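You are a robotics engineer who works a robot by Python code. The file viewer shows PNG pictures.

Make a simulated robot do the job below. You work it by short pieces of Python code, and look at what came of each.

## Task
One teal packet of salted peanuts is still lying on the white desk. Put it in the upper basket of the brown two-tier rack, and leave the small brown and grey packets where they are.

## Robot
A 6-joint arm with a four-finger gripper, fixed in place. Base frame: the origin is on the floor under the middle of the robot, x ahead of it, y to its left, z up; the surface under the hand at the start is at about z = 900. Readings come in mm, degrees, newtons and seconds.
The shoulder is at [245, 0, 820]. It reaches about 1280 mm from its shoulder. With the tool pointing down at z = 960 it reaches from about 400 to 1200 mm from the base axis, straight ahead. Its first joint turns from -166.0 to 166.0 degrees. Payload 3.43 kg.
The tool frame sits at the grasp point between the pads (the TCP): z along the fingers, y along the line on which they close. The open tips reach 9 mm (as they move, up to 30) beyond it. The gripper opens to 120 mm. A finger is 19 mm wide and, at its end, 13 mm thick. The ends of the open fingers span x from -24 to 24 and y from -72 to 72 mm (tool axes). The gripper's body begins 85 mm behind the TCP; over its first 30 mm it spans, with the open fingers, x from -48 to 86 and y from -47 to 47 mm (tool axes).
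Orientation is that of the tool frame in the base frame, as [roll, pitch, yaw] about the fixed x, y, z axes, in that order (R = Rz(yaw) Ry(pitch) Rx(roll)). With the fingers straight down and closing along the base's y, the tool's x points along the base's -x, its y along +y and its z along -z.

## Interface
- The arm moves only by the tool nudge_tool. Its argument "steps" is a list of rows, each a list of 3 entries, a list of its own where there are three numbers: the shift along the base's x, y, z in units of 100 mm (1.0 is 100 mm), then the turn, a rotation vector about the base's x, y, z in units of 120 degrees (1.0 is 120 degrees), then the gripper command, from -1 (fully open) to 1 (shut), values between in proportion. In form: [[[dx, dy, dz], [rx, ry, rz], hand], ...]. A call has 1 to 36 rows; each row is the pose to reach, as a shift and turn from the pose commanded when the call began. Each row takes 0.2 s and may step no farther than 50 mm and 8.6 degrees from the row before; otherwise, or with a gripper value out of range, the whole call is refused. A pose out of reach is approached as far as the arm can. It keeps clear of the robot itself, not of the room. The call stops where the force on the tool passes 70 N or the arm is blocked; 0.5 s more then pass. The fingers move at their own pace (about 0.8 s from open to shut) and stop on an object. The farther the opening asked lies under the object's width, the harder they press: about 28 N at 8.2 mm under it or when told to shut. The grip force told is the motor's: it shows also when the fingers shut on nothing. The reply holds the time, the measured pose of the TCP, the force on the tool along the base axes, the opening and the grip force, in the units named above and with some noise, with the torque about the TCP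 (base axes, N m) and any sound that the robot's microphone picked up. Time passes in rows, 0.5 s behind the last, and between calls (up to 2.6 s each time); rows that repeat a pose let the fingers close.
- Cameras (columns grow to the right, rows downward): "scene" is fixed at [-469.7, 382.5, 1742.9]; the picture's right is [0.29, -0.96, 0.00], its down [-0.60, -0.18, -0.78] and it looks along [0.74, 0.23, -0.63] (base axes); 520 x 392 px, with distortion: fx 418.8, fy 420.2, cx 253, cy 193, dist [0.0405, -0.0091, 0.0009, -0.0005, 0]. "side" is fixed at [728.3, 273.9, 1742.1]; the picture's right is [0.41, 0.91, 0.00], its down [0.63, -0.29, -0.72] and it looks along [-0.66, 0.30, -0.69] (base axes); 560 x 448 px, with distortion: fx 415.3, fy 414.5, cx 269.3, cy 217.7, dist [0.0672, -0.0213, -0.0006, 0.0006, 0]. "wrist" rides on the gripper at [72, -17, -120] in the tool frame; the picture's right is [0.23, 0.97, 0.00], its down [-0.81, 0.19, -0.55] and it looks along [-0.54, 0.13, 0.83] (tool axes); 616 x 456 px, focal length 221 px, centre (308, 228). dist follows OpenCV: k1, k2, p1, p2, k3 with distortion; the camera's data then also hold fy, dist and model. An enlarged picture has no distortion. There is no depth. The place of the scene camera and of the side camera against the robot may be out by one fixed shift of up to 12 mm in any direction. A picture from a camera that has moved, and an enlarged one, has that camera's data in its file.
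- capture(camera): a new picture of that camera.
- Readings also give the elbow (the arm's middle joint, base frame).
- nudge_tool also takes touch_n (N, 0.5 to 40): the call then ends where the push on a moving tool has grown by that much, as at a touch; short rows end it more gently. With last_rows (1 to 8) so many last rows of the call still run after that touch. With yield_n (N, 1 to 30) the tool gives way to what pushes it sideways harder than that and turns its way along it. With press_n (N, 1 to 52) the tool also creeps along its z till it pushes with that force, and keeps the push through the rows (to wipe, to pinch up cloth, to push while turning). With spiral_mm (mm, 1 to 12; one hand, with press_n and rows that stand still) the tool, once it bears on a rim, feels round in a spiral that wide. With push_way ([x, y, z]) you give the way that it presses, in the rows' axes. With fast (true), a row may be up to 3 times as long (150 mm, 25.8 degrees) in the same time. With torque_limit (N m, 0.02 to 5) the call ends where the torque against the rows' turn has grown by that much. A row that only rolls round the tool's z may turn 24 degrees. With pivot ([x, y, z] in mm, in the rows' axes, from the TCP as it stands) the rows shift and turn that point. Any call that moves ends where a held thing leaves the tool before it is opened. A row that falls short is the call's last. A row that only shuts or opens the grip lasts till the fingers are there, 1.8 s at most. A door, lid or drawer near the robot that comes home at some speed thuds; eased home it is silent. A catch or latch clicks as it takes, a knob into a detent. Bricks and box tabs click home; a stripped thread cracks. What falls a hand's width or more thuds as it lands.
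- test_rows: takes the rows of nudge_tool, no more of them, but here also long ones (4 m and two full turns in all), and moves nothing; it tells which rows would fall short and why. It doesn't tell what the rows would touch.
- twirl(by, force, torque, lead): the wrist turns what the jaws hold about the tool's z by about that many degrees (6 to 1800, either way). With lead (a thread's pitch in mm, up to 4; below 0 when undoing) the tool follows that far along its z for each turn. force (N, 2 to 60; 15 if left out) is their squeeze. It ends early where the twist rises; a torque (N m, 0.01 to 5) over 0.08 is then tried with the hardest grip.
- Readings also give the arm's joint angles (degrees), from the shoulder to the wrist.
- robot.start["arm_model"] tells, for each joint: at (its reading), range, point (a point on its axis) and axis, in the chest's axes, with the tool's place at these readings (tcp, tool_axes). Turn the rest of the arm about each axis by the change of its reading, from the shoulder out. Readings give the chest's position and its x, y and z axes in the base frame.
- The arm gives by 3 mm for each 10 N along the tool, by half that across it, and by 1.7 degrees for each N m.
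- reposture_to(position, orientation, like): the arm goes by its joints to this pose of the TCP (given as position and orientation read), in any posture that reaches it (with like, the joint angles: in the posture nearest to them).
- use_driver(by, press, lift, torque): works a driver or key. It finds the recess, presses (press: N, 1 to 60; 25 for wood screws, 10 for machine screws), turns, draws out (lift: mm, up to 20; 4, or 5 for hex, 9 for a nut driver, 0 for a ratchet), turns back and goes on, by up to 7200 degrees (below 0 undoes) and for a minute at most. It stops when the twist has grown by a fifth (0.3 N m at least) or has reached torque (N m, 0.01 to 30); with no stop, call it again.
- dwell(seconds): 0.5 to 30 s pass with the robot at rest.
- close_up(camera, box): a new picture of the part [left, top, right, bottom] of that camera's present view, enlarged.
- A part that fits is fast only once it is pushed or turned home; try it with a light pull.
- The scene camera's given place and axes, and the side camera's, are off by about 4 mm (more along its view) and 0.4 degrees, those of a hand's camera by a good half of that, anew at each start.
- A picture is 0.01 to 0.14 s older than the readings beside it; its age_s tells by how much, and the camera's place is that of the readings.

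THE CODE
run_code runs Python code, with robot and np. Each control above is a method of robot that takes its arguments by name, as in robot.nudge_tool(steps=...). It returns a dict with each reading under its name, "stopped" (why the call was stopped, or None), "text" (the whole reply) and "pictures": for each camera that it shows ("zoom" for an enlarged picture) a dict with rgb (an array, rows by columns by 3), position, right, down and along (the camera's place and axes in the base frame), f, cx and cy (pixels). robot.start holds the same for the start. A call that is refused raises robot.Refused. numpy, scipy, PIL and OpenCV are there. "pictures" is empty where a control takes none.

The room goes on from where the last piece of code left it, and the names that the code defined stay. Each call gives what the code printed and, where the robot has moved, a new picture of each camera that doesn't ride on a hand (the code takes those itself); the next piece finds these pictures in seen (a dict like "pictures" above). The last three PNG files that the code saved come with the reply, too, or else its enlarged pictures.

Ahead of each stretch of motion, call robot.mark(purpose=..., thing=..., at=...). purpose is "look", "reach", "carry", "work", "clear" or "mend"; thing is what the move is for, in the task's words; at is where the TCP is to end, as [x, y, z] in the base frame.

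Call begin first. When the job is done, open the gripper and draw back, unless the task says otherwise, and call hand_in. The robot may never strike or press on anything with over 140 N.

Request:
begin()

```text
The code runs in /workdir/runs/start0.
time: 0.0
position: [113.8, 535.3, 1343.6]
orientation: [179.8, 0.0, -179.9]
force: [-1.1, -0.3, 0.0]
moment: [-0.01, 0.0, -0.04]
opening: 119.6
grasp_force: 0.1
joint angles: [-105.9, 13.6, 0.0, 50.1, -0.8, 90.0, 106.0]
elbow: [215.1, 112.6, 1303.2]
chest position: [255.8, 0.1, 816.3]
chest axes: [[0.9999, 0.0, -0.0132], [0.0, 1.0, -0.0001], [0.0132, 0.0001, 0.9999]]
at 0 s; pictures: scene, side
```

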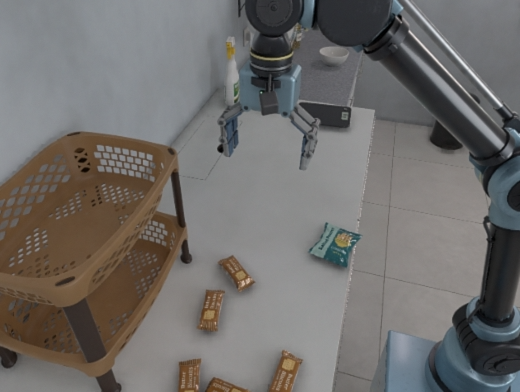

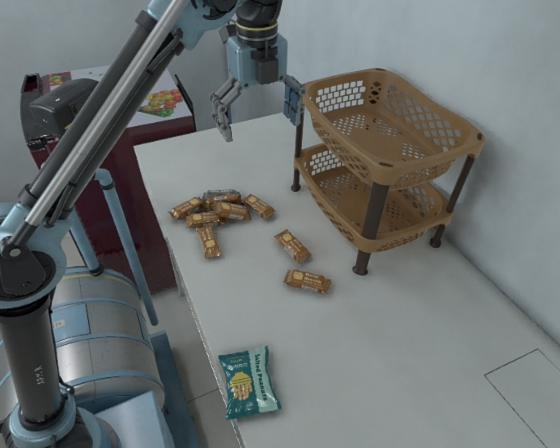

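```python
print({k:v for k,v in robot.start.items() if k not in('pictures',)})
for k,p in robot.start['pictures'].items(): print(k,{a:b for a,b in p.items() if a!='rgb'})
from PIL import Image
w=robot.capture(camera='wrist')['pictures']
print({k:{a:b for a,b in p.items() if a!='rgb'} for k,p in w.items()})
W0=w['wrist']
Image.fromarray(W0['rgb']).resize((1232,912),Image.LANCZOS).save('w0.png')
z1=robot.close_up(camera='scene',box=[290,205,380,285])['pictures']['zoom']
z2=robot.close_up(camera='side',box=[195,330,305,435])['pictures']['zoom']
Image.fromarray(z1['rgb']).save('z1.png');Image.fromarray(z2['rgb']).save('z2.png')
for p in (z1,z2): print(p['rgb'].shape,{a:b for a,b in p.items() if a!='rgb'})
```

```text
{'stopped': None, 'text': 'time: 0.0\nposition: [113.8, 535.3, 1343.6]\norientation: [179.8, 0.0, -179.9]\nforce: [-1.1, -0.3, 0.0]\nmoment: [-0.01, 0.0, -0.04]\nopening: 119.6\ngrasp_force: 0.1\njoint angles: [-105.9, 13.6, 0.0, 50.1, -0.8, 90.0, 106.0]\nelbow: [215.1, 112.6, 1303.2]\nchest position: [255.8, 0.1, 816.3]\nchest axes: [[0.9999, 0.0, -0.0132], [0.0, 1.0, -0.0001], [0.0132, 0.0001, 0.9999]]', 'time': 0.0, 'position': [113.8, 535.3, 1343.6], 'orientation': [179.8, 0.0, -179.9], 'force': [-1.1, -0.3, 0.0], 'moment': [-0.01, 0.0, -0.04], 'opening': 119.6, 'grasp_force': 0.1, 'joint angles': [-105.9, 13.6, 0.0, 50.1, -0.8, 90.0, 106.0], 'elbow': [215.1, 112.6, 1303.2], 'chest position': [255.8, 0.1, 816.3], 'chest axes': [[0.9999, 0.0, -0.0132], [0.0, 1.0, -0.0001], [0.0132, 0.0001, 0.9999]], 'arm_model': {'at': [-105.93, 13.63, 0.0, 50.1, -0.75, 90.02, 105.97], 'range': [[-164.0, 164.0], [-52.0, 84.0], [0.0, 0.0], [28.0, 167.0], [-164.0, 164.0], [-115.0, 115.0], [-172.0, 172.0]], 'point': [[-8.7, 0.0, -156.6], [-10.8, -0.1, 3.4], [-22.4, 33.8, 148.5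], [-49.4, 112.8, 487.1], [-146.2, 438.7, 769.3], [-173.6, 534.9, 768.9], [-171.9, 535.1, 703.9]], 'axis': [[0.0132, 0.0001, -0.9999], [0.0, 0.0, 0.0], [0.0, 0.0, 0.0], [0.0, 0.0, 0.0], [-0.2744, 0.9616, -0.0036], [-0.9613, -0.2744, -0.0258], [0.0259, 0.0033, -0.9997]], 'slides': [False, False, False, False, False, False, False], 'tcp': [-167.3, 535.7, 526.0], 'tool_axes': [[-0.9997, 0.0008, -0.0259], [0.0007, 1.0, 0.0033], [0.0259, 0.0033, -0.9997]]}}
scene {'position': array([-469.7,  382.5, 1742.9]), 'right': array([ 0.29 , -0.957,  0.   ]), 'down': array([-0.6033, -0.1828, -0.7763]), 'along': array([ 0.7429,  0.2251, -0.6304]), 'f': 418.8, 'cx': 253.0, 'cy': 193.0, 'fy': 420.2, 'dist': array([ 0.0405, -0.0091,  0.0009, -0.0005,  0.    ]), 'model': 'radial', 'age_s': 0.024}
wrist {'position': array([  42.4,  519.8, 1462.3]), 'right': array([-0.2294,  0.9733,  0.0039]), 'down': array([0.8115, 0.1891, 0.553 ]), 'along': array([ 0.5374,  0.13  , -0.8332]), 'f': 221.0, 'cx': 308.0, 'cy': 228.0, 'age_s': 0.019}
side {'position': array([ 728.3,  273.9, 1742.1]), 'right': array([0.4108, 0.9117, 0.    ]), 'down': array([ 0.6328, -0.2851, -0.7199]), 'along': array([-0.6564,  0.2957, -0.6941]), 'f': 415.3, 'cx': 269.3, 'cy': 217.7, 'fy': 414.5, 'dist': array([ 0.0672, -0.0213, -0.0006,  0.0006,  0.    ]), 'model': 'radial', 'age_s': 0.043}
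{'wrist': {'position': array([  42.4,  519.8, 1462.3]), 'right': array([-0.2294,  0.9733,  0.0039]), 'down': array([0.8115, 0.1891, 0.553 ]), 'along': array([ 0.5374,  0.13  , -0.8332]), 'f': 221.0, 'cx': 308.0, 'cy': 228.0, 'age_s': 0.019}}
(392, 520, 3) {'position': array([-469.7,  382.5, 1742.9]), 'right': array([ 0.29 , -0.957,  0.   ]), 'down': array([-0.6033, -0.1828, -0.7763]), 'along': array([ 0.7429,  0.2251, -0.6304]), 'f': 2062.3, 'cx': -142.6, 'cy': -58.6, 'age_s': 0.024}
(445, 560, 3) {'position': array([ 728.3,  273.9, 1742.1]), 'right': array([0.4108, 0.9117, 0.    ]), 'down': array([ 0.6328, -0.2851, -0.7199]), 'along': array([-0.6564,  0.2957, -0.6941]), 'f': 1803.6, 'cx': 363.2, 'cy': -485.8, 'age_s': 0.043}
at 0 s; pictures: w0.png, z1.png, z2.png
```

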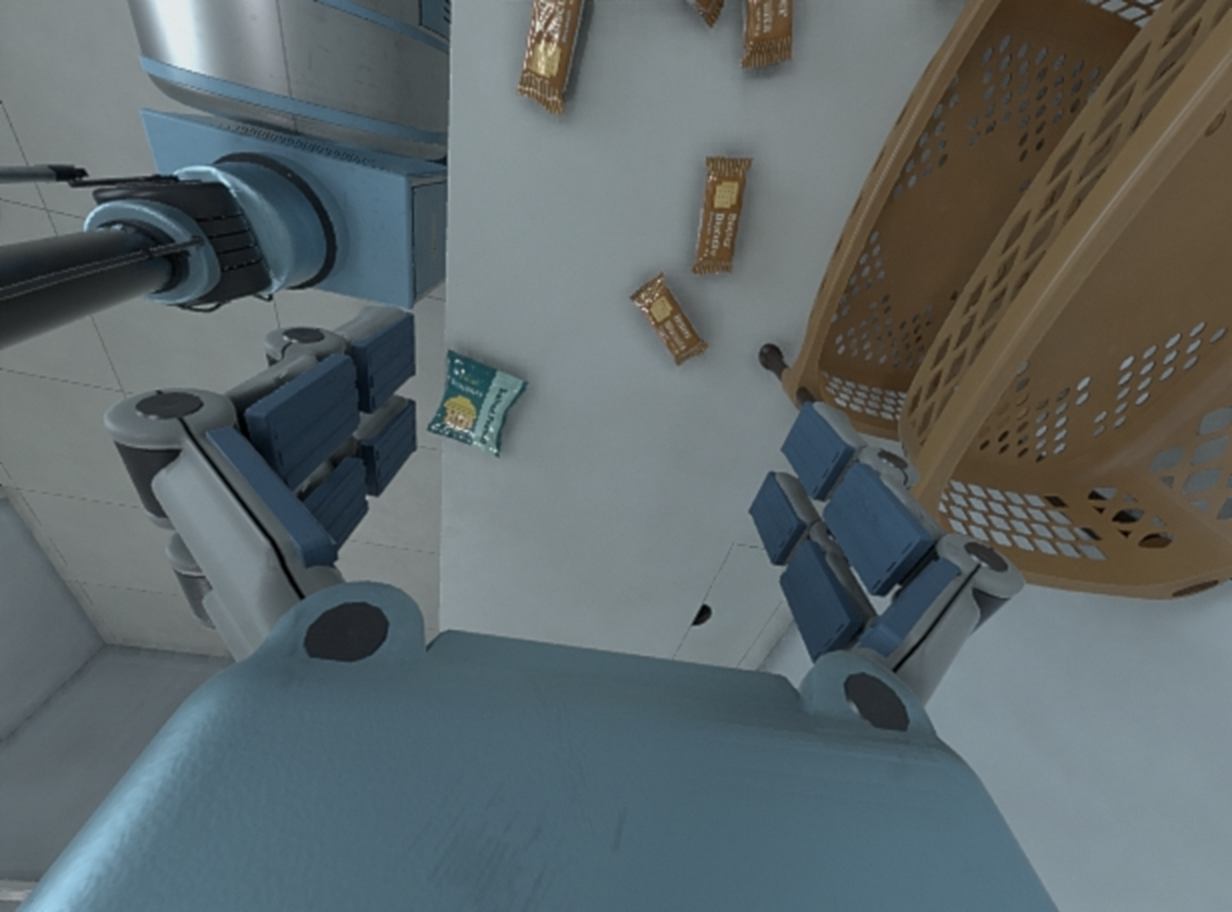

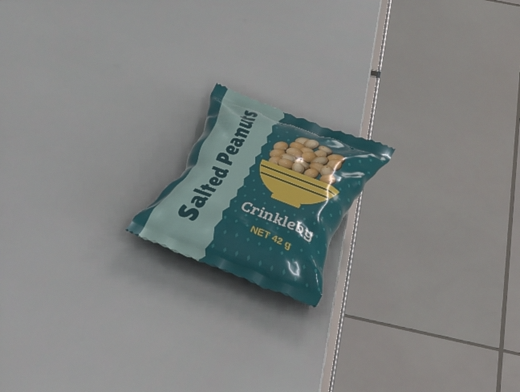

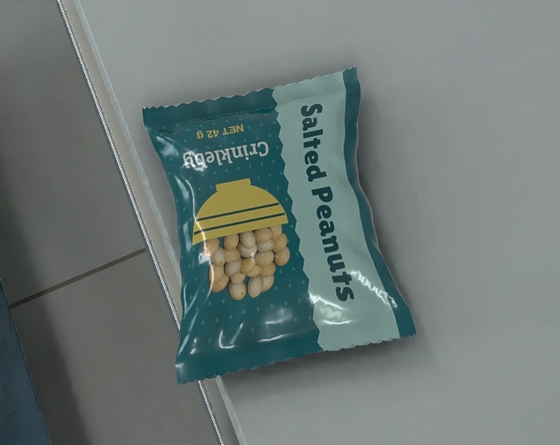

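```python
import cv2
def ray(p,u,v):
    if 'dist' in p:
        K=np.array([[p['f'],0,p['cx']],[0,p.get('fy',p['f']),p['cy']],[0,0,1]])
        x,y=cv2.undistortPoints(np.array([[[u,v]]],float),K,np.array(p['dist']))[0,0]
    else: x=(u-p['cx'])/p['f'];y=(v-p['cy'])/p['f']
    d=p['along']+x*p['right']+y*p['down']; return np.array(p['position'],float),d/np.linalg.norm(d)
def tri(*obs):
    A=np.zeros((3,3));b=np.zeros(3);rs=[ray(*o) for o in obs]
    for o,d in rs:
        M=np.eye(3)-np.outer(d,d);A+=M;b+=M@o
    X=np.linalg.solve(A,b)
    return X.round(1),[round(float(np.linalg.norm(np.cross(X-o,d))),1) for o,d in rs]
def onz(p,u,v,z):
    o,d=ray(p,u,v);return (o+d*(z-o[2])/d[2]).round(1)
def proj(p,X):
    X=np.array(X,float)-p['position'];c=np.array([X@p['right'],X@p['down'],X@p['along']])
    if 'dist' in p:
        K=np.array([[p['f'],0,p['cx']],[0,p.get('fy',p['f']),p['cy']],[0,0,1]])
        return cv2.projectPoints(c[None],np.zeros(3),np.zeros(3),K,np.array(p['dist']))[0][0,0]
    return np.array([p['cx']+p['f']*c[0]/c[2],p['cy']+p['f']*c[1]/c[2]])
for n,a,b,c in [('A',(217,83),(416,334),(499,456)),('B',(395,149),(177,384),(428,430)),('C',(316,307),(143,108),(448,350)),('D',(126,230),(357,67),(528,382)),('bowlfoot',(285,203),(234,181),None),('bowlL',(261,160),(287,226),None),('P',(217,160),(321,195),None)]:
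    print(n,tri((z1,*a),(z2,*b)), tri((z1,*a),(z2,*b),(W0,c[0]/2,c[1]/2)) if c else '')
r1=robot.close_up(camera='scene',box=[0,115,250,392])['pictures']['zoom']
r2=robot.close_up(camera='side',box=[275,55,505,285])['pictures']['zoom']
for n,p in (('r1',r1),('r2',r2)):
    h,w_=p['rgb'].shape[:2];print(p['rgb'].shape)
    Image.fromarray(p['rgb']).resize((w_*2,h*2),Image.LANCZOS).save(n+'.png')
```

```text
A (array([439.6, 433.9, 915.3]), [3.9, 3.9]) (array([438.6, 434.6, 913.4]), [4.2, 4.2, 2.4])
B (array([415.7, 328.7, 914.6]), [3.8, 3.8]) (array([415.6, 330. , 912.8]), [3.0, 5.1, 2.8])
C (array([285.6, 357.6, 914.3]), [3.2, 3.2]) (array([285.7, 357.8, 914.3]), [3.0, 3.4, 0.5])
D (array([309. , 462.9, 915.4]), [3.5, 3.5]) (array([308.2, 463.1, 914.6]), [3.6, 3.5, 1.3])
bowlfoot (array([344.3, 383.3, 925.7]), [3.1, 3.1]) 
bowlL (array([374.1, 399.3, 924.6]), [4.4, 4.4]) 
P (array([366.8, 421.1, 924.4]), [6.0, 6.0]) 
(392, 520, 3)
(445, 560, 3)
at 0 s; pictures: r1.png, r2.png
```

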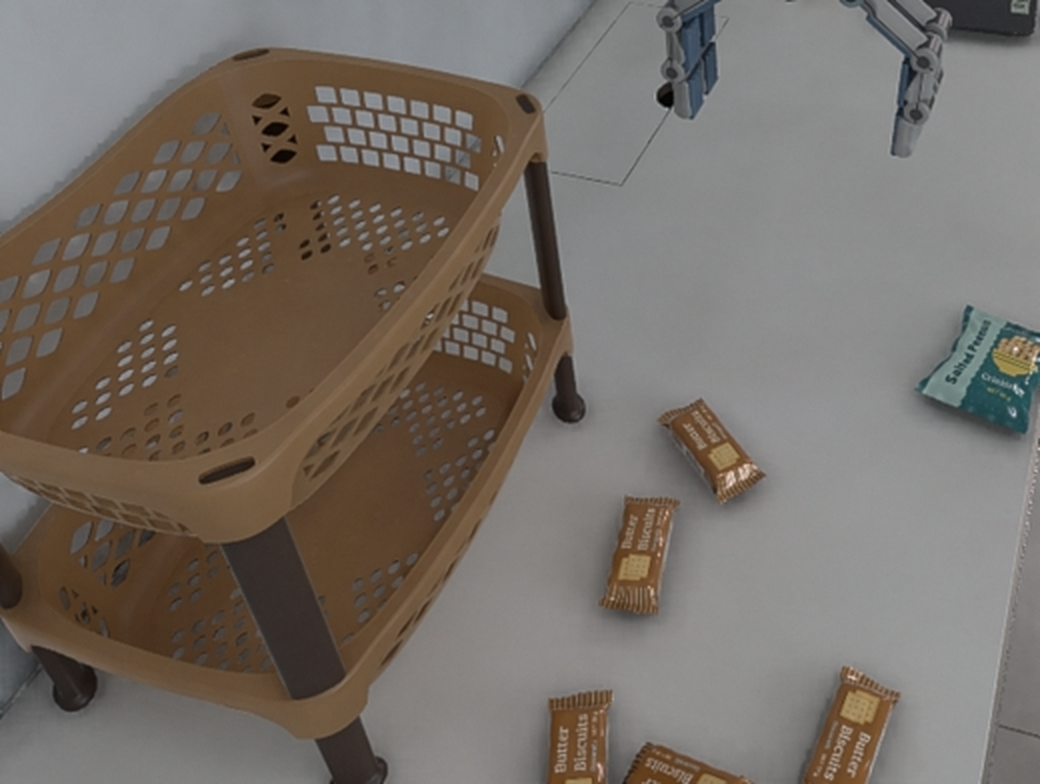

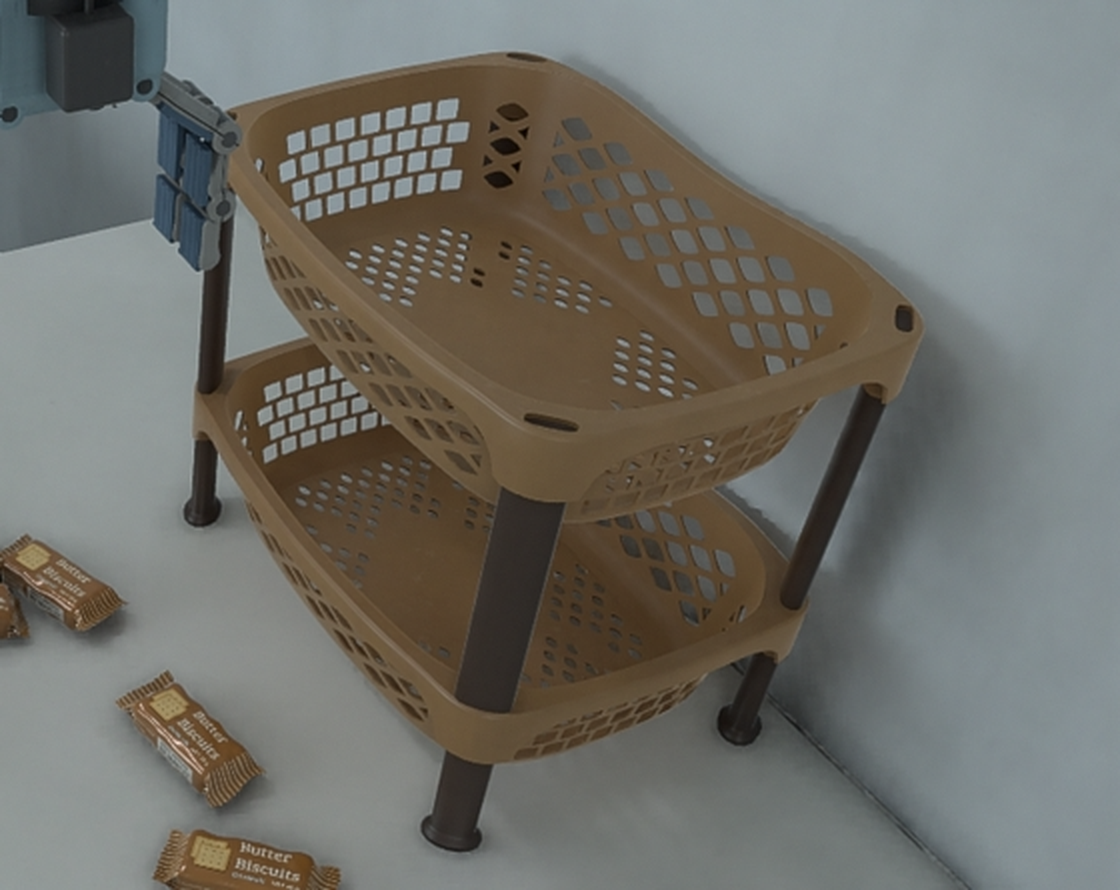

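```python
h=lambda a:(a[0]/2,a[1]/2)
for n,a,b in [('slot+x near',(526,104),(551,422)),('slot+x far',(252,54),(904,318)),('slot-x near',(226,470),(232,113)),('foot+x near',(569,410),(451,836))]:
    print(n,tri((r1,*h(a)),(r2,*h(b))))
for z in (1230,1250,1270): print(z,onz(r2,*h((526,57)),z),onz(r1,*h((226,470)),z))
S=robot.start['pictures']
print('desk hatch corner',tri((S['scene'],206,179),(S['side'],485,376),(W0,734/2,543/2)))
print('edge',[onz(W0,u/2,v/2,900) for u,v in [(451,10),(446,300),(440,600)]])
print('edge side',[onz(z2,u,v,900) for u,v in [(80,0),(247,445)]])
print('edge scene',[onz(z1,u,v,900) for u,v in [(380,0),(322,390)]])
z3=robot.close_up(camera='wrist',box=[195,160,285,240])['pictures']['zoom']
Image.fromarray(z3['rgb']).save('z3.png')
g1=robot.close_up(camera='scene',box=[190,0,350,185])['pictures']['zoom']
g2=robot.close_up(camera='side',box=[180,0,330,150])['pictures']['zoom']
for n,p in (('g1',g1),('g2',g2)):
    hh,w_=p['rgb'].shape[:2]
    Image.fromarray(p['rgb']).resize((w_*2,hh*2),Image.LANCZOS).save(n+'.png')
```

```text
slot+x near (array([ 205.9,  769.2, 1238.6]), [3.3, 3.3])
slot+x far (array([ 205.9, 1009.3, 1239. ]), [4.4, 4.4])
slot-x near (array([-160. ,  771.3, 1241.2]), [0.1, 0.1])
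foot+x near (array([205.3, 770. , 896.9]), [3.7, 3.7])
1230 [-170.  1015.7 1230. ] [-153.1  780.  1230. ]
1250 [-134.9  986.7 1250. ] [-165.5  764.5 1250. ]
1270 [ -99.8  957.8 1270. ] [-177.8  749.  1270. ]
desk hatch corner (array([541.8, 850.7, 899.1]), [5.4, 5.2, 4.2])
edge [array([-36.7, 348.5, 900. ]), array([227.6, 350. , 900. ]), array([809.6, 351.5, 900. ])]
edge side [array([206.3, 345.7, 900. ]), array([446.7, 344.9, 900. ])]
edge scene [array([562.8, 353.3, 900. ]), array([244.3, 350.6, 900. ])]
at 0 s; pictures: z3.png, g1.png, g2.png
```

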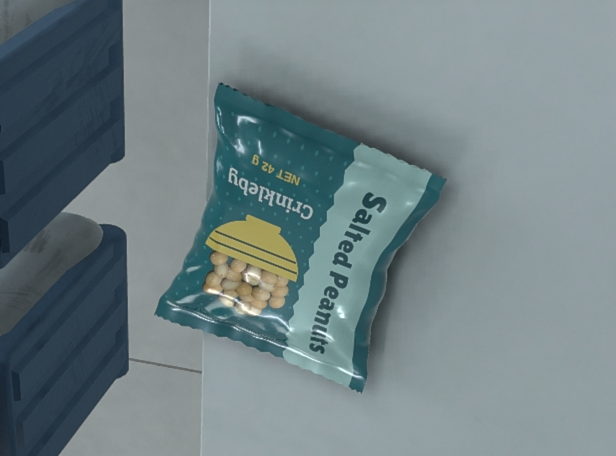

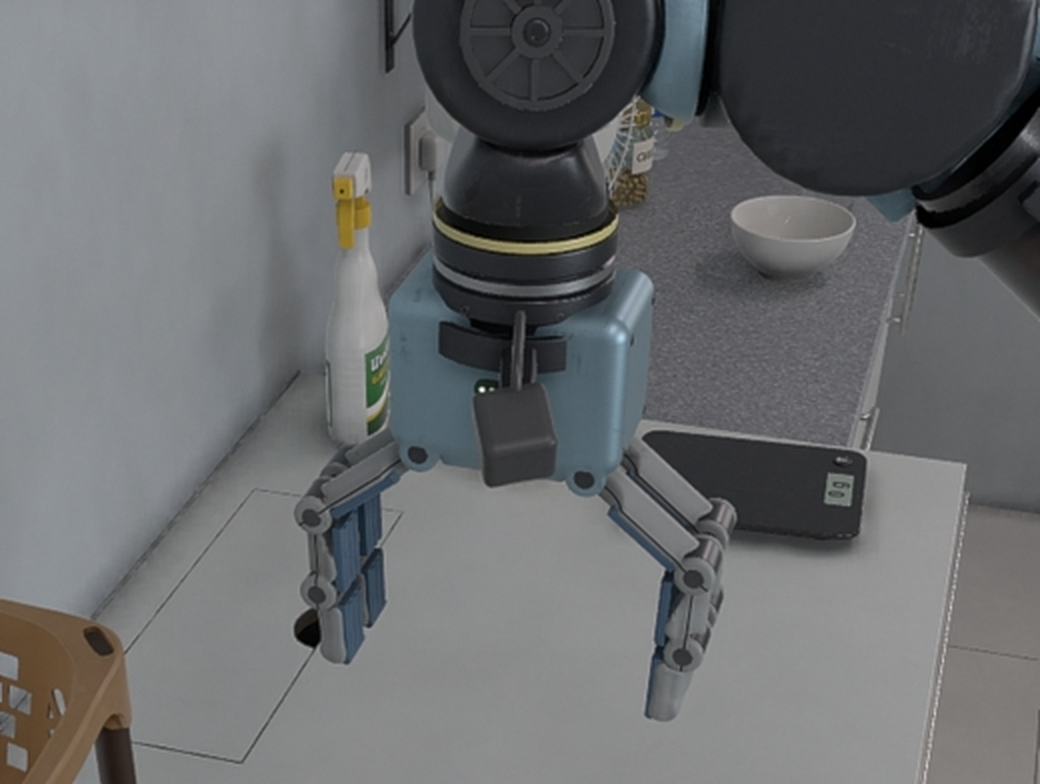

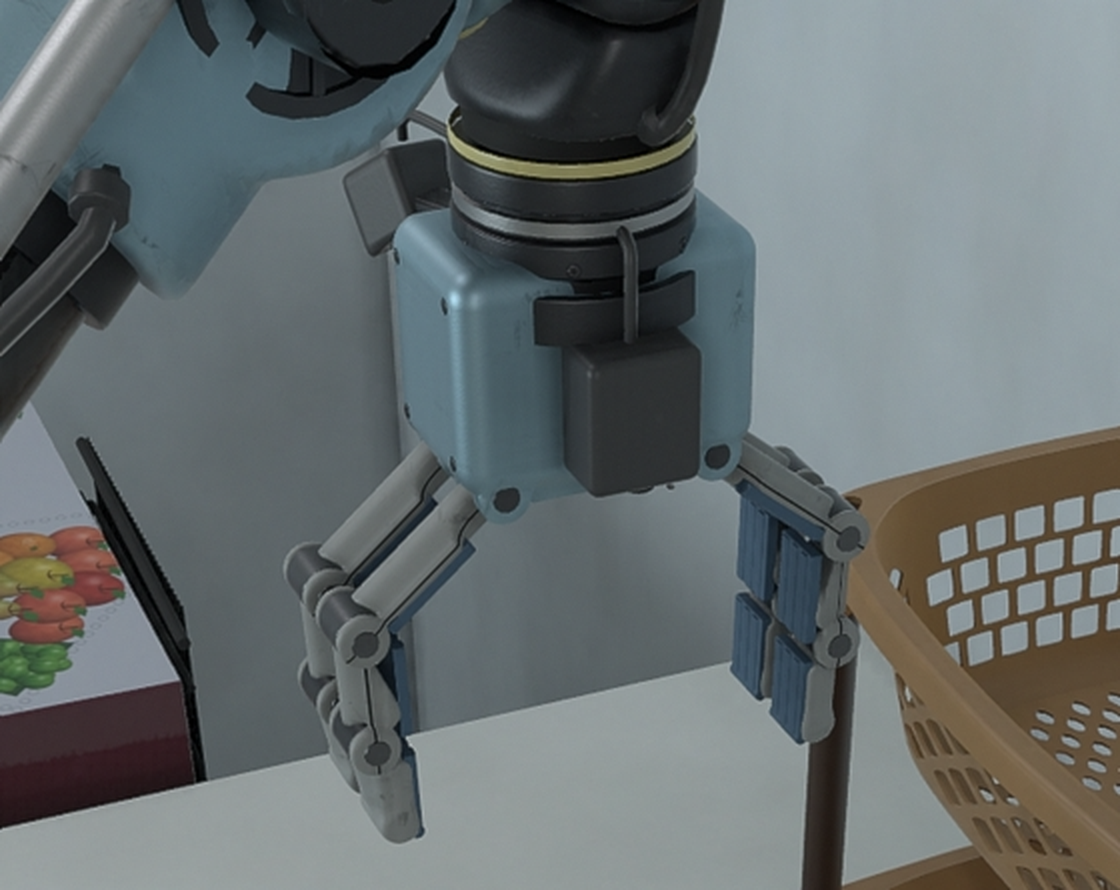

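```python
def ortho(p,z,x0,x1,y0,y1,s=2):
    xs=np.arange(x0,x1,1/s);ys=np.arange(y1,y0,-1/s)
    X,Y=np.meshgrid(xs,ys);P=np.stack([X,Y,np.full_like(X,z)],-1)-p['position']
    d=P@p['along'];u=p['cx']+p['f']*(P@p['right'])/d;v=p['cy']+p['f']*(P@p['down'])/d
    return cv2.remap(p['rgb'],u.astype('f4'),v.astype('f4'),cv2.INTER_CUBIC)
f1=robot.close_up(camera='scene',box=[0,150,160,290])['pictures']['zoom']
f2=robot.close_up(camera='side',box=[320,85,450,180])['pictures']['zoom']
rows=[]
for z in (1110,1130,1150):
    a=ortho(f1,z,-170,220,760,1020,1.3);b=ortho(f2,z,-170,220,760,1020,1.3)
    c=np.stack([a[...,2],b[...,2],b[...,2]],-1)
    rows.append(np.hstack([a,b,c]))
Image.fromarray(np.vstack(rows)).save('o.png')
ims=[ortho(p,914,270,460,310,480,2.5) for p in (z1,z2,z3)]
Image.fromarray(np.hstack(ims)).save('op.png')
def onx(p,u,v,x):
    o,d=ray(p,u,v);return (o+d*(x-o[0])/d[0]).round(1)
for n,a in [('pivR',(584,480)),('knR',(692,579)),('j2R',(683,656)),('tipR',(660,718)),('pivL',(417,455)),('knL',(312,517)),('j2L',(316,595)),('tipL',(338,662))]: print(n,onx(g1,*h(a),89))
for n,a in [('pivR',(507,500)),('knR',(365,645)),('j2R',(377,753)),('tipR',(402,840)),('pivL',(717,457)),('knL',(848,538)),('j2L',(838,646)),('tipL',(812,741))]: print(n,onx(g2,*h(a),139))
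```

```text
pivR [  89.   501.1 1434.8]
knR [  89.   459.4 1401.4]
j2R [  89.   459.9 1367.9]
tipR [  89.   466.3 1338. ]
pivL [  89.   563.3 1435.2]
knL [  89.   605.5 1402.8]
j2L [  89.   605.5 1368.1]
tipL [  89.   597.6 1338.1]
pivR [ 139.   498.9 1430.5]
knR [ 139.   456.2 1397.6]
j2R [ 139.   457.  1363.9]
tipR [ 139.   462.3 1333.8]
pivL [ 139.   560.6 1430.4]
knL [ 139.   603.  1397.7]
j2L [ 139.   601.8 1363.6]
tipL [ 139.   594.7 1333.1]
at 0 s; pictures: o.png, op.png
```

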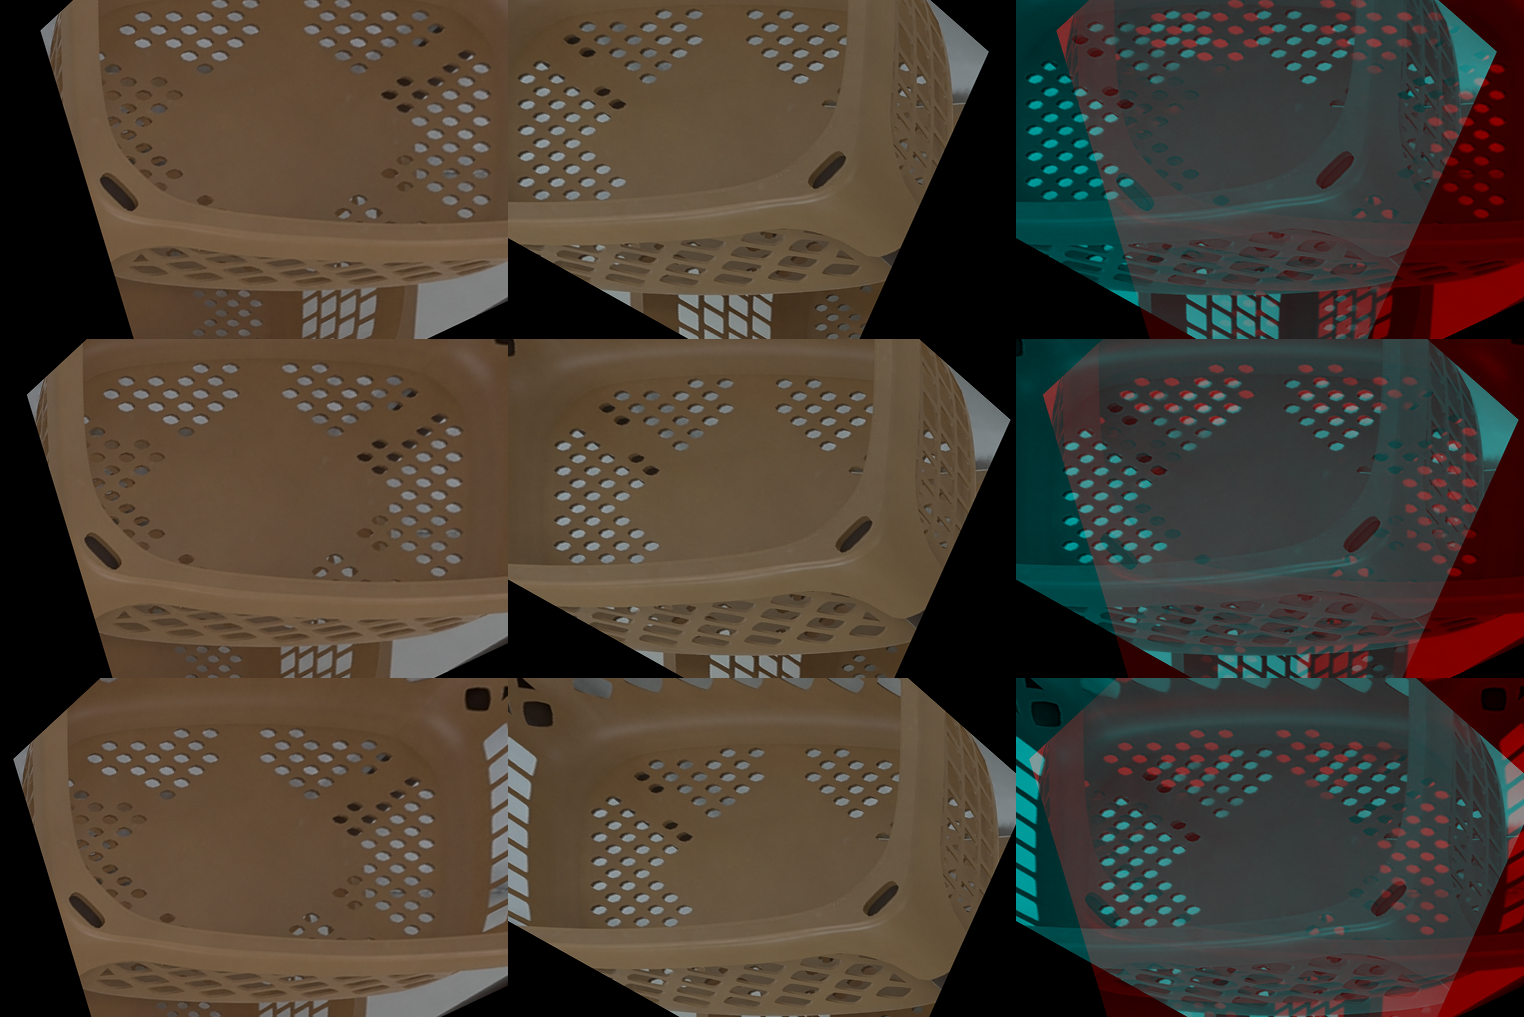

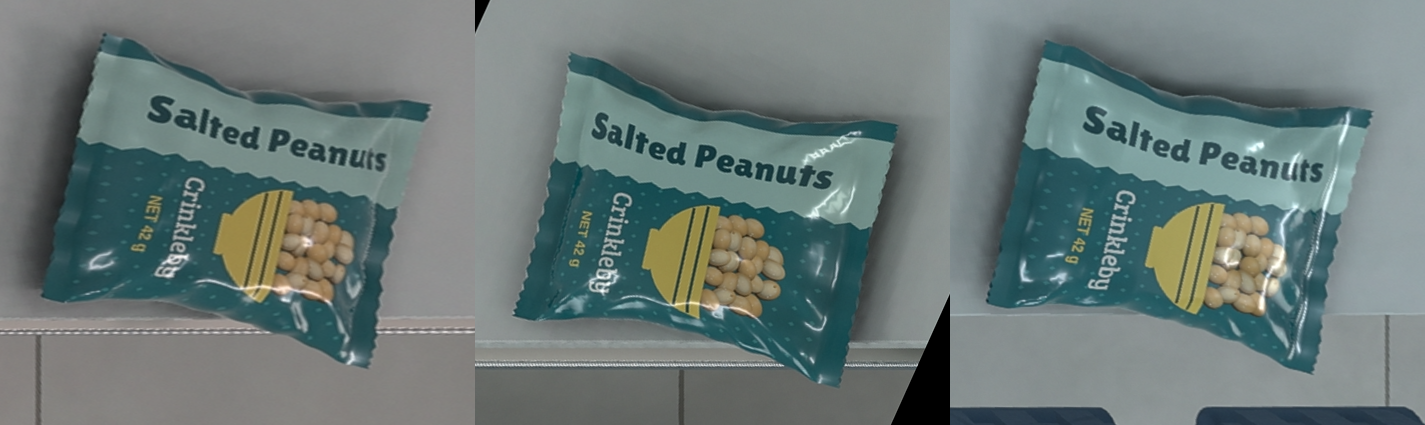

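```python
from scipy.spatial.transform import Rotation as Rot
from scipy.interpolate import CubicSpline
cmd=np.array(robot.start['position'],float); cyaw=0.0
G=lambda w:float(np.clip(1-w/60,-1,1))
def bez(P,n=400):
    from math import comb
    P=np.array(P,float);k=len(P)-1;t=np.linspace(0,1,n)[:,None]
    return sum(comb(k,i)*(1-t)**(k-i)*t**i*P[i] for i in range(k+1))
def mkrows(path,yaw,w0,w1,n):
    L=np.r_[0,np.cumsum(np.linalg.norm(np.diff(path,axis=0),axis=1))]
    t=np.arange(1,n+1)/n; s=0.5-0.5*np.cos(np.pi*t)
    rows=[]
    for si in s:
        p=np.array([np.interp(si*L[-1],L,path[:,i]) for i in range(3)])
        rows.append([((p-cmd)/100).tolist(),[0,0,float((yaw-cyaw)*si/120)],G(w0+(w1-w0)*si)])
    return rows
tgt=np.array([362,396,1000.])
rows=mkrows(bez([cmd,[300,430,1260],[362,396,1130],tgt]),-12.5,120,120,16)
t=robot.test_rows(steps=rows+[[((np.array([362,396,929])-cmd)/100).tolist(),rows[-1][1],-1],[((np.array([340,430,1250])-cmd)/100).tolist(),rows[-1][1],-1],[((np.array([23,885,1330])-cmd)/100).tolist(),[0,0,0],-1],[((np.array([23,885,1160])-cmd)/100).tolist(),[0,0,0],-1]])
print(t['text'])
print(np.linalg.norm(np.diff([r[0] for r in rows],axis=0),axis=1).max())
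```

```text
would fall short: row 19, 20 (row 19: the arm is stretched; short by 229.0 mm and 5.0 degrees; no clear posture reaches the last pose from here)
0.4650697587306846
at 0 s; pictures: scene, side
```

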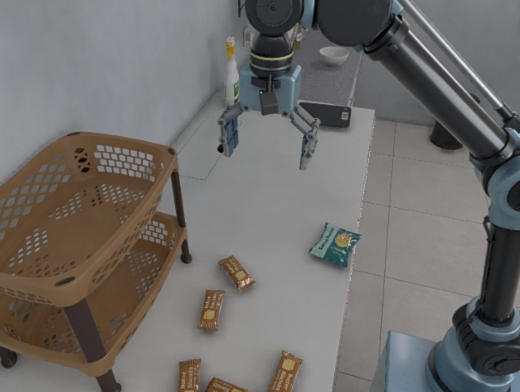

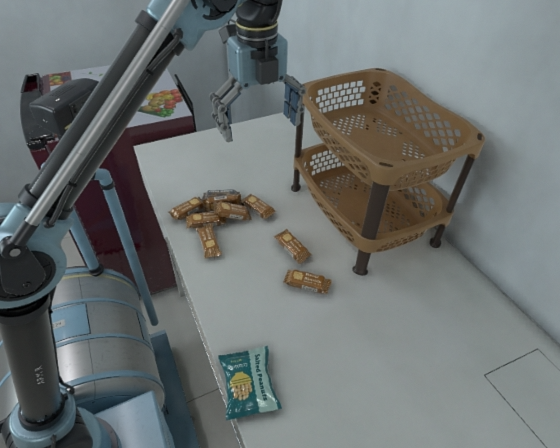

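```python
def Rw(tilt,yaw): return Rot.from_euler('x',tilt,degrees=True)*Rot.from_euler('z',yaw,degrees=True)
cR=Rw(0,0)
def row(p,tilt,yaw,g): return [((np.array(p,float)-cmd)/100).tolist(),(np.degrees((Rw(tilt,yaw)*cR.inv()).as_rotvec())/120).tolist(),g]
def ext(p,tilt):
    w=np.array(p)+243*np.array([0,-np.sin(np.radians(tilt)),np.cos(np.radians(tilt))])
    return np.hypot(np.hypot(w[0]-245,w[1])-100,w[2]-820)
for a in (15,18,20,22,25,30):
    wp=[([362,396,1000],0,-12.5),([362,396,929],0,-12.5),([340,430,1150],5,-12),([180,640,1330],35,-4),([90,790,1330],45,0),([70,860,1300],45,0),([65,885,1240],36,0),([65,888,1177],a,0)]
    print(a,[round(ext(p,t)) for p,t,y in wp],robot.test_rows(steps=[row(*w,-1) for w in wp])['text'])
# near rim's inner edge of the upper basket, from both cameras
for z in (1225,1240):
    print(z,[onz(r1,*h(a),z).tolist() for a in [(290,410),(380,310),(450,235),(495,170)]])
    print(z,[onz(r2,*h(a),z).tolist() for a in [(262,180),(330,255),(400,318),(480,375)]])
```

```text
15 [526, 471, 655, 816, 868, 893, 906, 951] would fall short: row 8 (row 8: the arm is stretched; short by 15.0 mm and 5.0 degrees; no clear posture reaches the last pose from here; it does with the tool turned by [21.0, 20.0, 6.0] degrees about the base axes)
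18 [526, 471, 655, 816, 868, 893, 906, 939] every row is in reach
20 [526, 471, 655, 816, 868, 893, 906, 932] every row is in reach
22 [526, 471, 655, 816, 868, 893, 906, 924] every row is in reach
25 [526, 471, 655, 816, 868, 893, 906, 912] every row is in reach
30 [526, 471, 655, 816, 868, 893, 906, 891] every row is in reach
1225 [[-102.0, 775.7, 1225.0], [-13.0, 770.1, 1225.0], [66.2, 763.5, 1225.0], [141.9, 767.8, 1225.0]]
1225 [[-98.2, 761.9, 1225.0], [-0.3, 755.6, 1225.0], [75.9, 757.7, 1225.0], [142.2, 767.8, 1225.0]]
1240 [[-112.7, 764.3, 1240.0], [-26.2, 758.8, 1240.0], [50.7, 752.5, 1240.0], [124.2, 756.6, 1240.0]]
1240 [[-74.2, 747.7, 1240.0], [20.8, 741.7, 1240.0], [94.8, 743.7, 1240.0], [159.2, 753.4, 1240.0]]
at 0 s; pictures: scene, side
```

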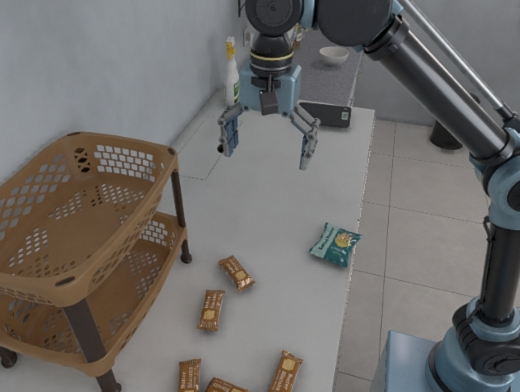

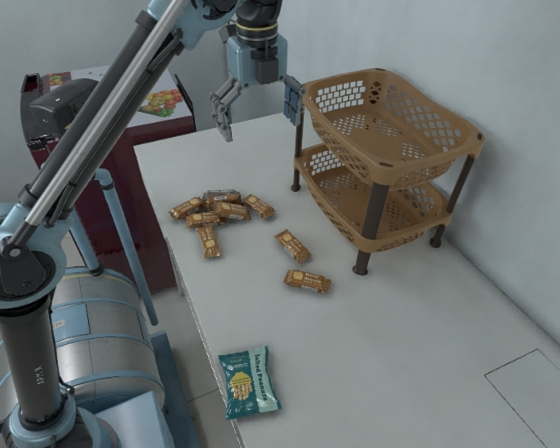

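```python
robot.mark(purpose='reach',thing='teal packet of salted peanuts',at=[362,396,929])
r=robot.nudge_tool(steps=rows);print(r['text'])
cmd=tgt.copy();cR=Rw(0,-12.5);cyaw=-12.5
W1=robot.capture(camera='wrist')['pictures']['wrist']
Image.fromarray(W1['rgb']).resize((1232,912),Image.LANCZOS).save('w1.png')
Image.fromarray(np.hstack([ortho(p,914,270,460,310,480,2.5) for p in (z3,W1)])).save('op.png')
```

```text
time: 3.7
position: [360.2, 395.8, 999.7]
orientation: [179.9, -0.3, 167.5]
force: [0.1, 0.2, -0.1]
moment: [0.04, -0.04, -0.03]
opening: 119.6
grasp_force: 0.0
joint angles: [-75.8, -15.3, 0.0, 96.8, -0.6, 89.6, 88.1]
elbow: [209.4, -127.9, 1299.0]
joints allow a turn about the tool's z of: [80.0, -250.0]
chest position: [255.8, 0.0, 816.3]
chest axes: [[0.9999, 0.0, -0.0132], [0.0, 1.0, 0.0], [0.0132, 0.0, 0.9999]]
at 4 s; pictures: scene, side, w1.png, op.png
```

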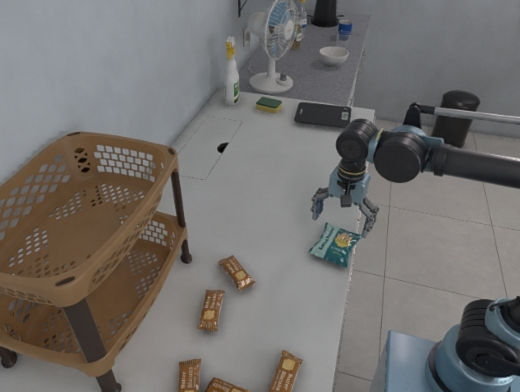

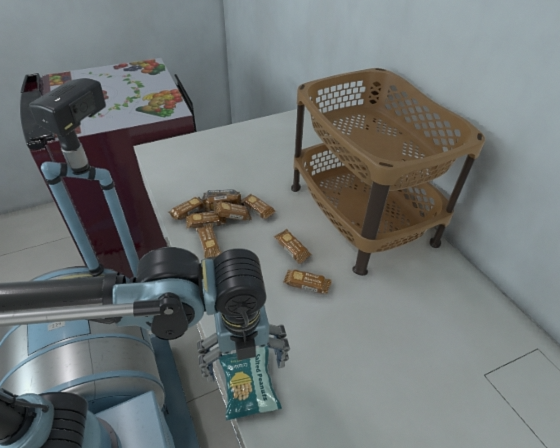

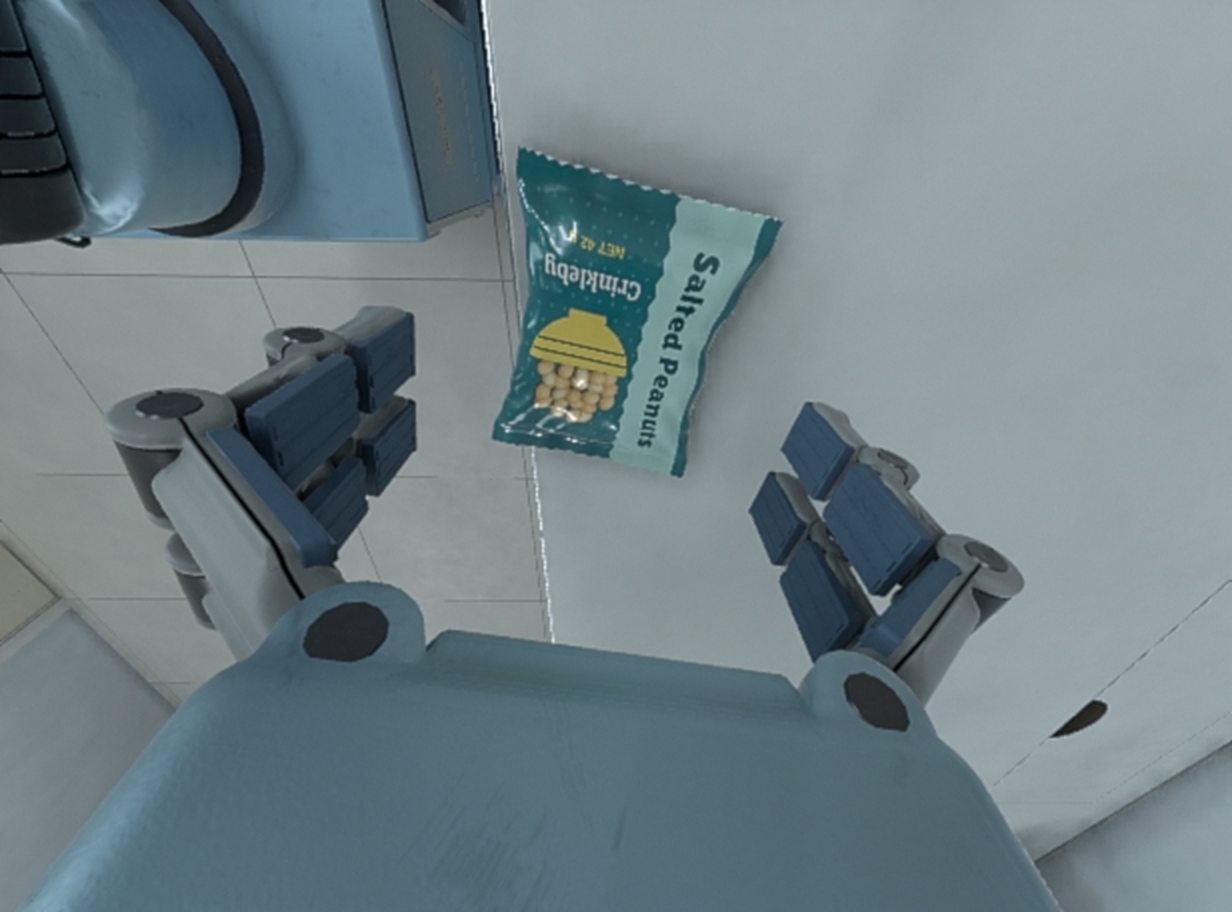

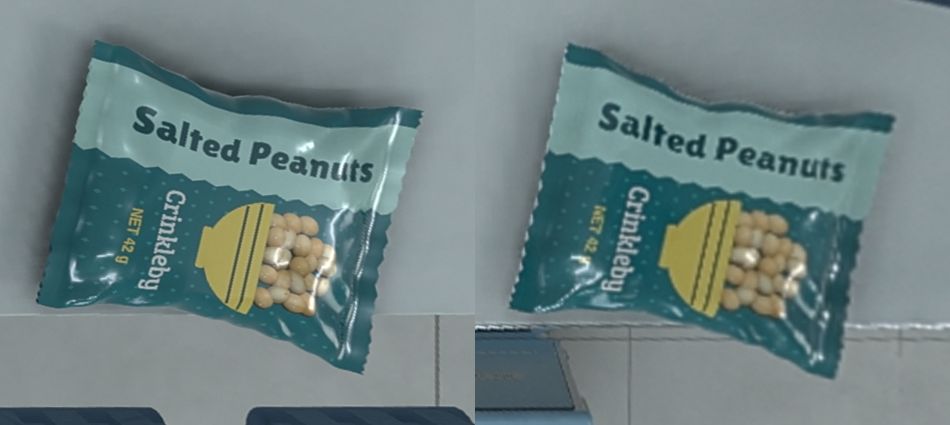

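```python
tgt=np.array([362.3,395.6,929.])
n=6;s=0.5-0.5*np.cos(np.pi*np.arange(1,n+1)/n)
rows=[row(cmd+(tgt-cmd)*si,0,-12.5,-1) for si in s]
rows+=[row(tgt,0,-12.5,G(w)) for w in (100,86,74,74)]
r=robot.nudge_tool(steps=rows);print(r['text'])
cmd=tgt.copy()
W2=robot.capture(camera='wrist')['pictures']['wrist']
Image.fromarray(W2['rgb']).resize((1232,912),Image.LANCZOS).save('w2.png')
Image.fromarray(robot.close_up(camera='scene',box=[285,185,395,285])['pictures']['zoom']['rgb']).save('s2.png')
```

```text
time: 6.8
position: [360.6, 394.2, 928.7]
orientation: [179.6, -0.1, 167.6]
force: [-0.9, 0.3, 2.2]
mean force: [-0.16, 0.31, 1.62]
moment: [0.0, -0.03, 0.02]
opening: 74.2
grasp_force: 2.5
joint angles: [-75.6, -13.5, 0.0, 106.8, -0.6, 89.4, 87.9]
elbow: [215.9, -112.7, 1303.9]
joints allow a turn about the tool's z of: [80.0, -250.0]
chest position: [255.8, 0.0, 816.3]
chest axes: [[0.9999, 0.0, -0.0132], [0.0, 1.0, 0.0], [0.0132, 0.0, 0.9999]]
at 7 s; pictures: scene, side, w2.png, s2.png
```

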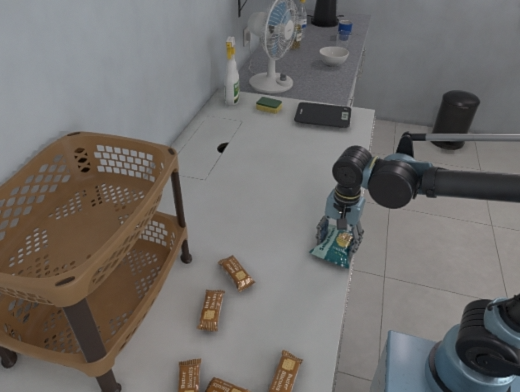

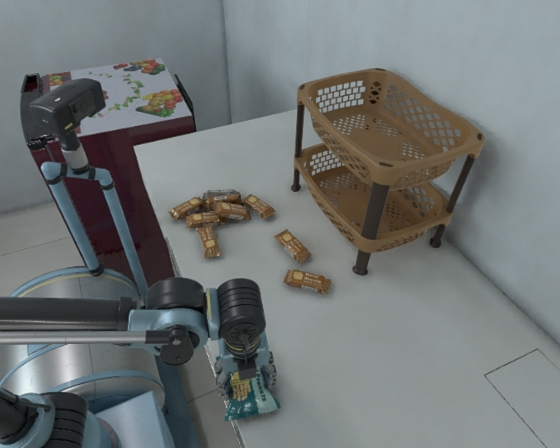

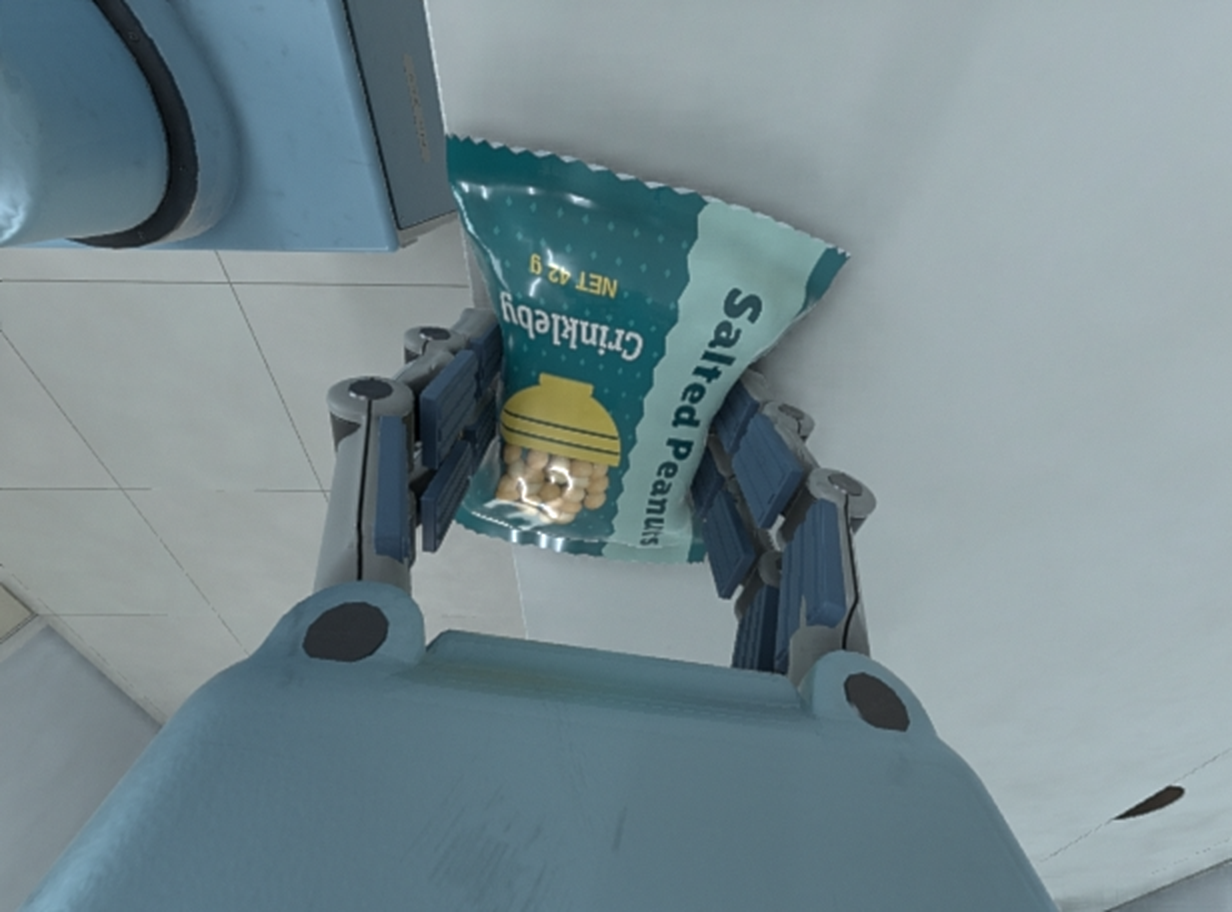

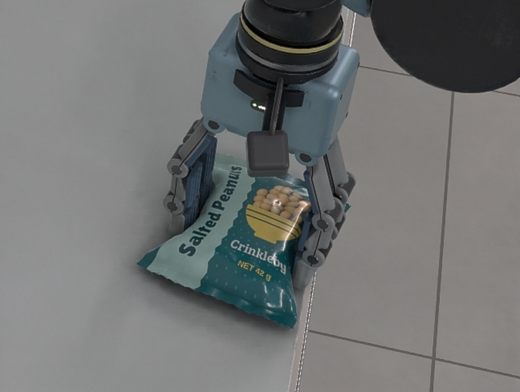

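```python
tgt=cmd+np.array([0,0,1.])
r=robot.nudge_tool(steps=[row(tgt,0,-12.5,G(61))]);print(r['text'])
cmd=tgt.copy()
W2=robot.capture(camera='wrist')['pictures']['wrist']
Image.fromarray(W2['rgb']).resize((1232,912),Image.LANCZOS).save('w2.png')
Image.fromarray(robot.close_up(camera='scene',box=[285,185,395,285])['pictures']['zoom']['rgb']).save('s2.png')
```

```text
time: 7.5
position: [361.3, 396.9, 931.5]
orientation: [179.6, -0.2, 167.6]
force: [0.3, 0.7, 2.0]
moment: [0.08, -0.05, -0.04]
opening: 62.1
grasp_force: 3.2
joint angles: [-75.7, -13.5, 0.0, 106.6, -0.7, 89.5, 88.0]
elbow: [218.1, -112.8, 1304.2]
joints allow a turn about the tool's z of: [80.0, -250.0]
chest position: [255.8, 0.0, 816.3]
chest axes: [[0.9999, 0.0, -0.0132], [0.0, 1.0, 0.0], [0.0132, 0.0, 0.9999]]
at 8 s; pictures: scene, side, w2.png, s2.png
```

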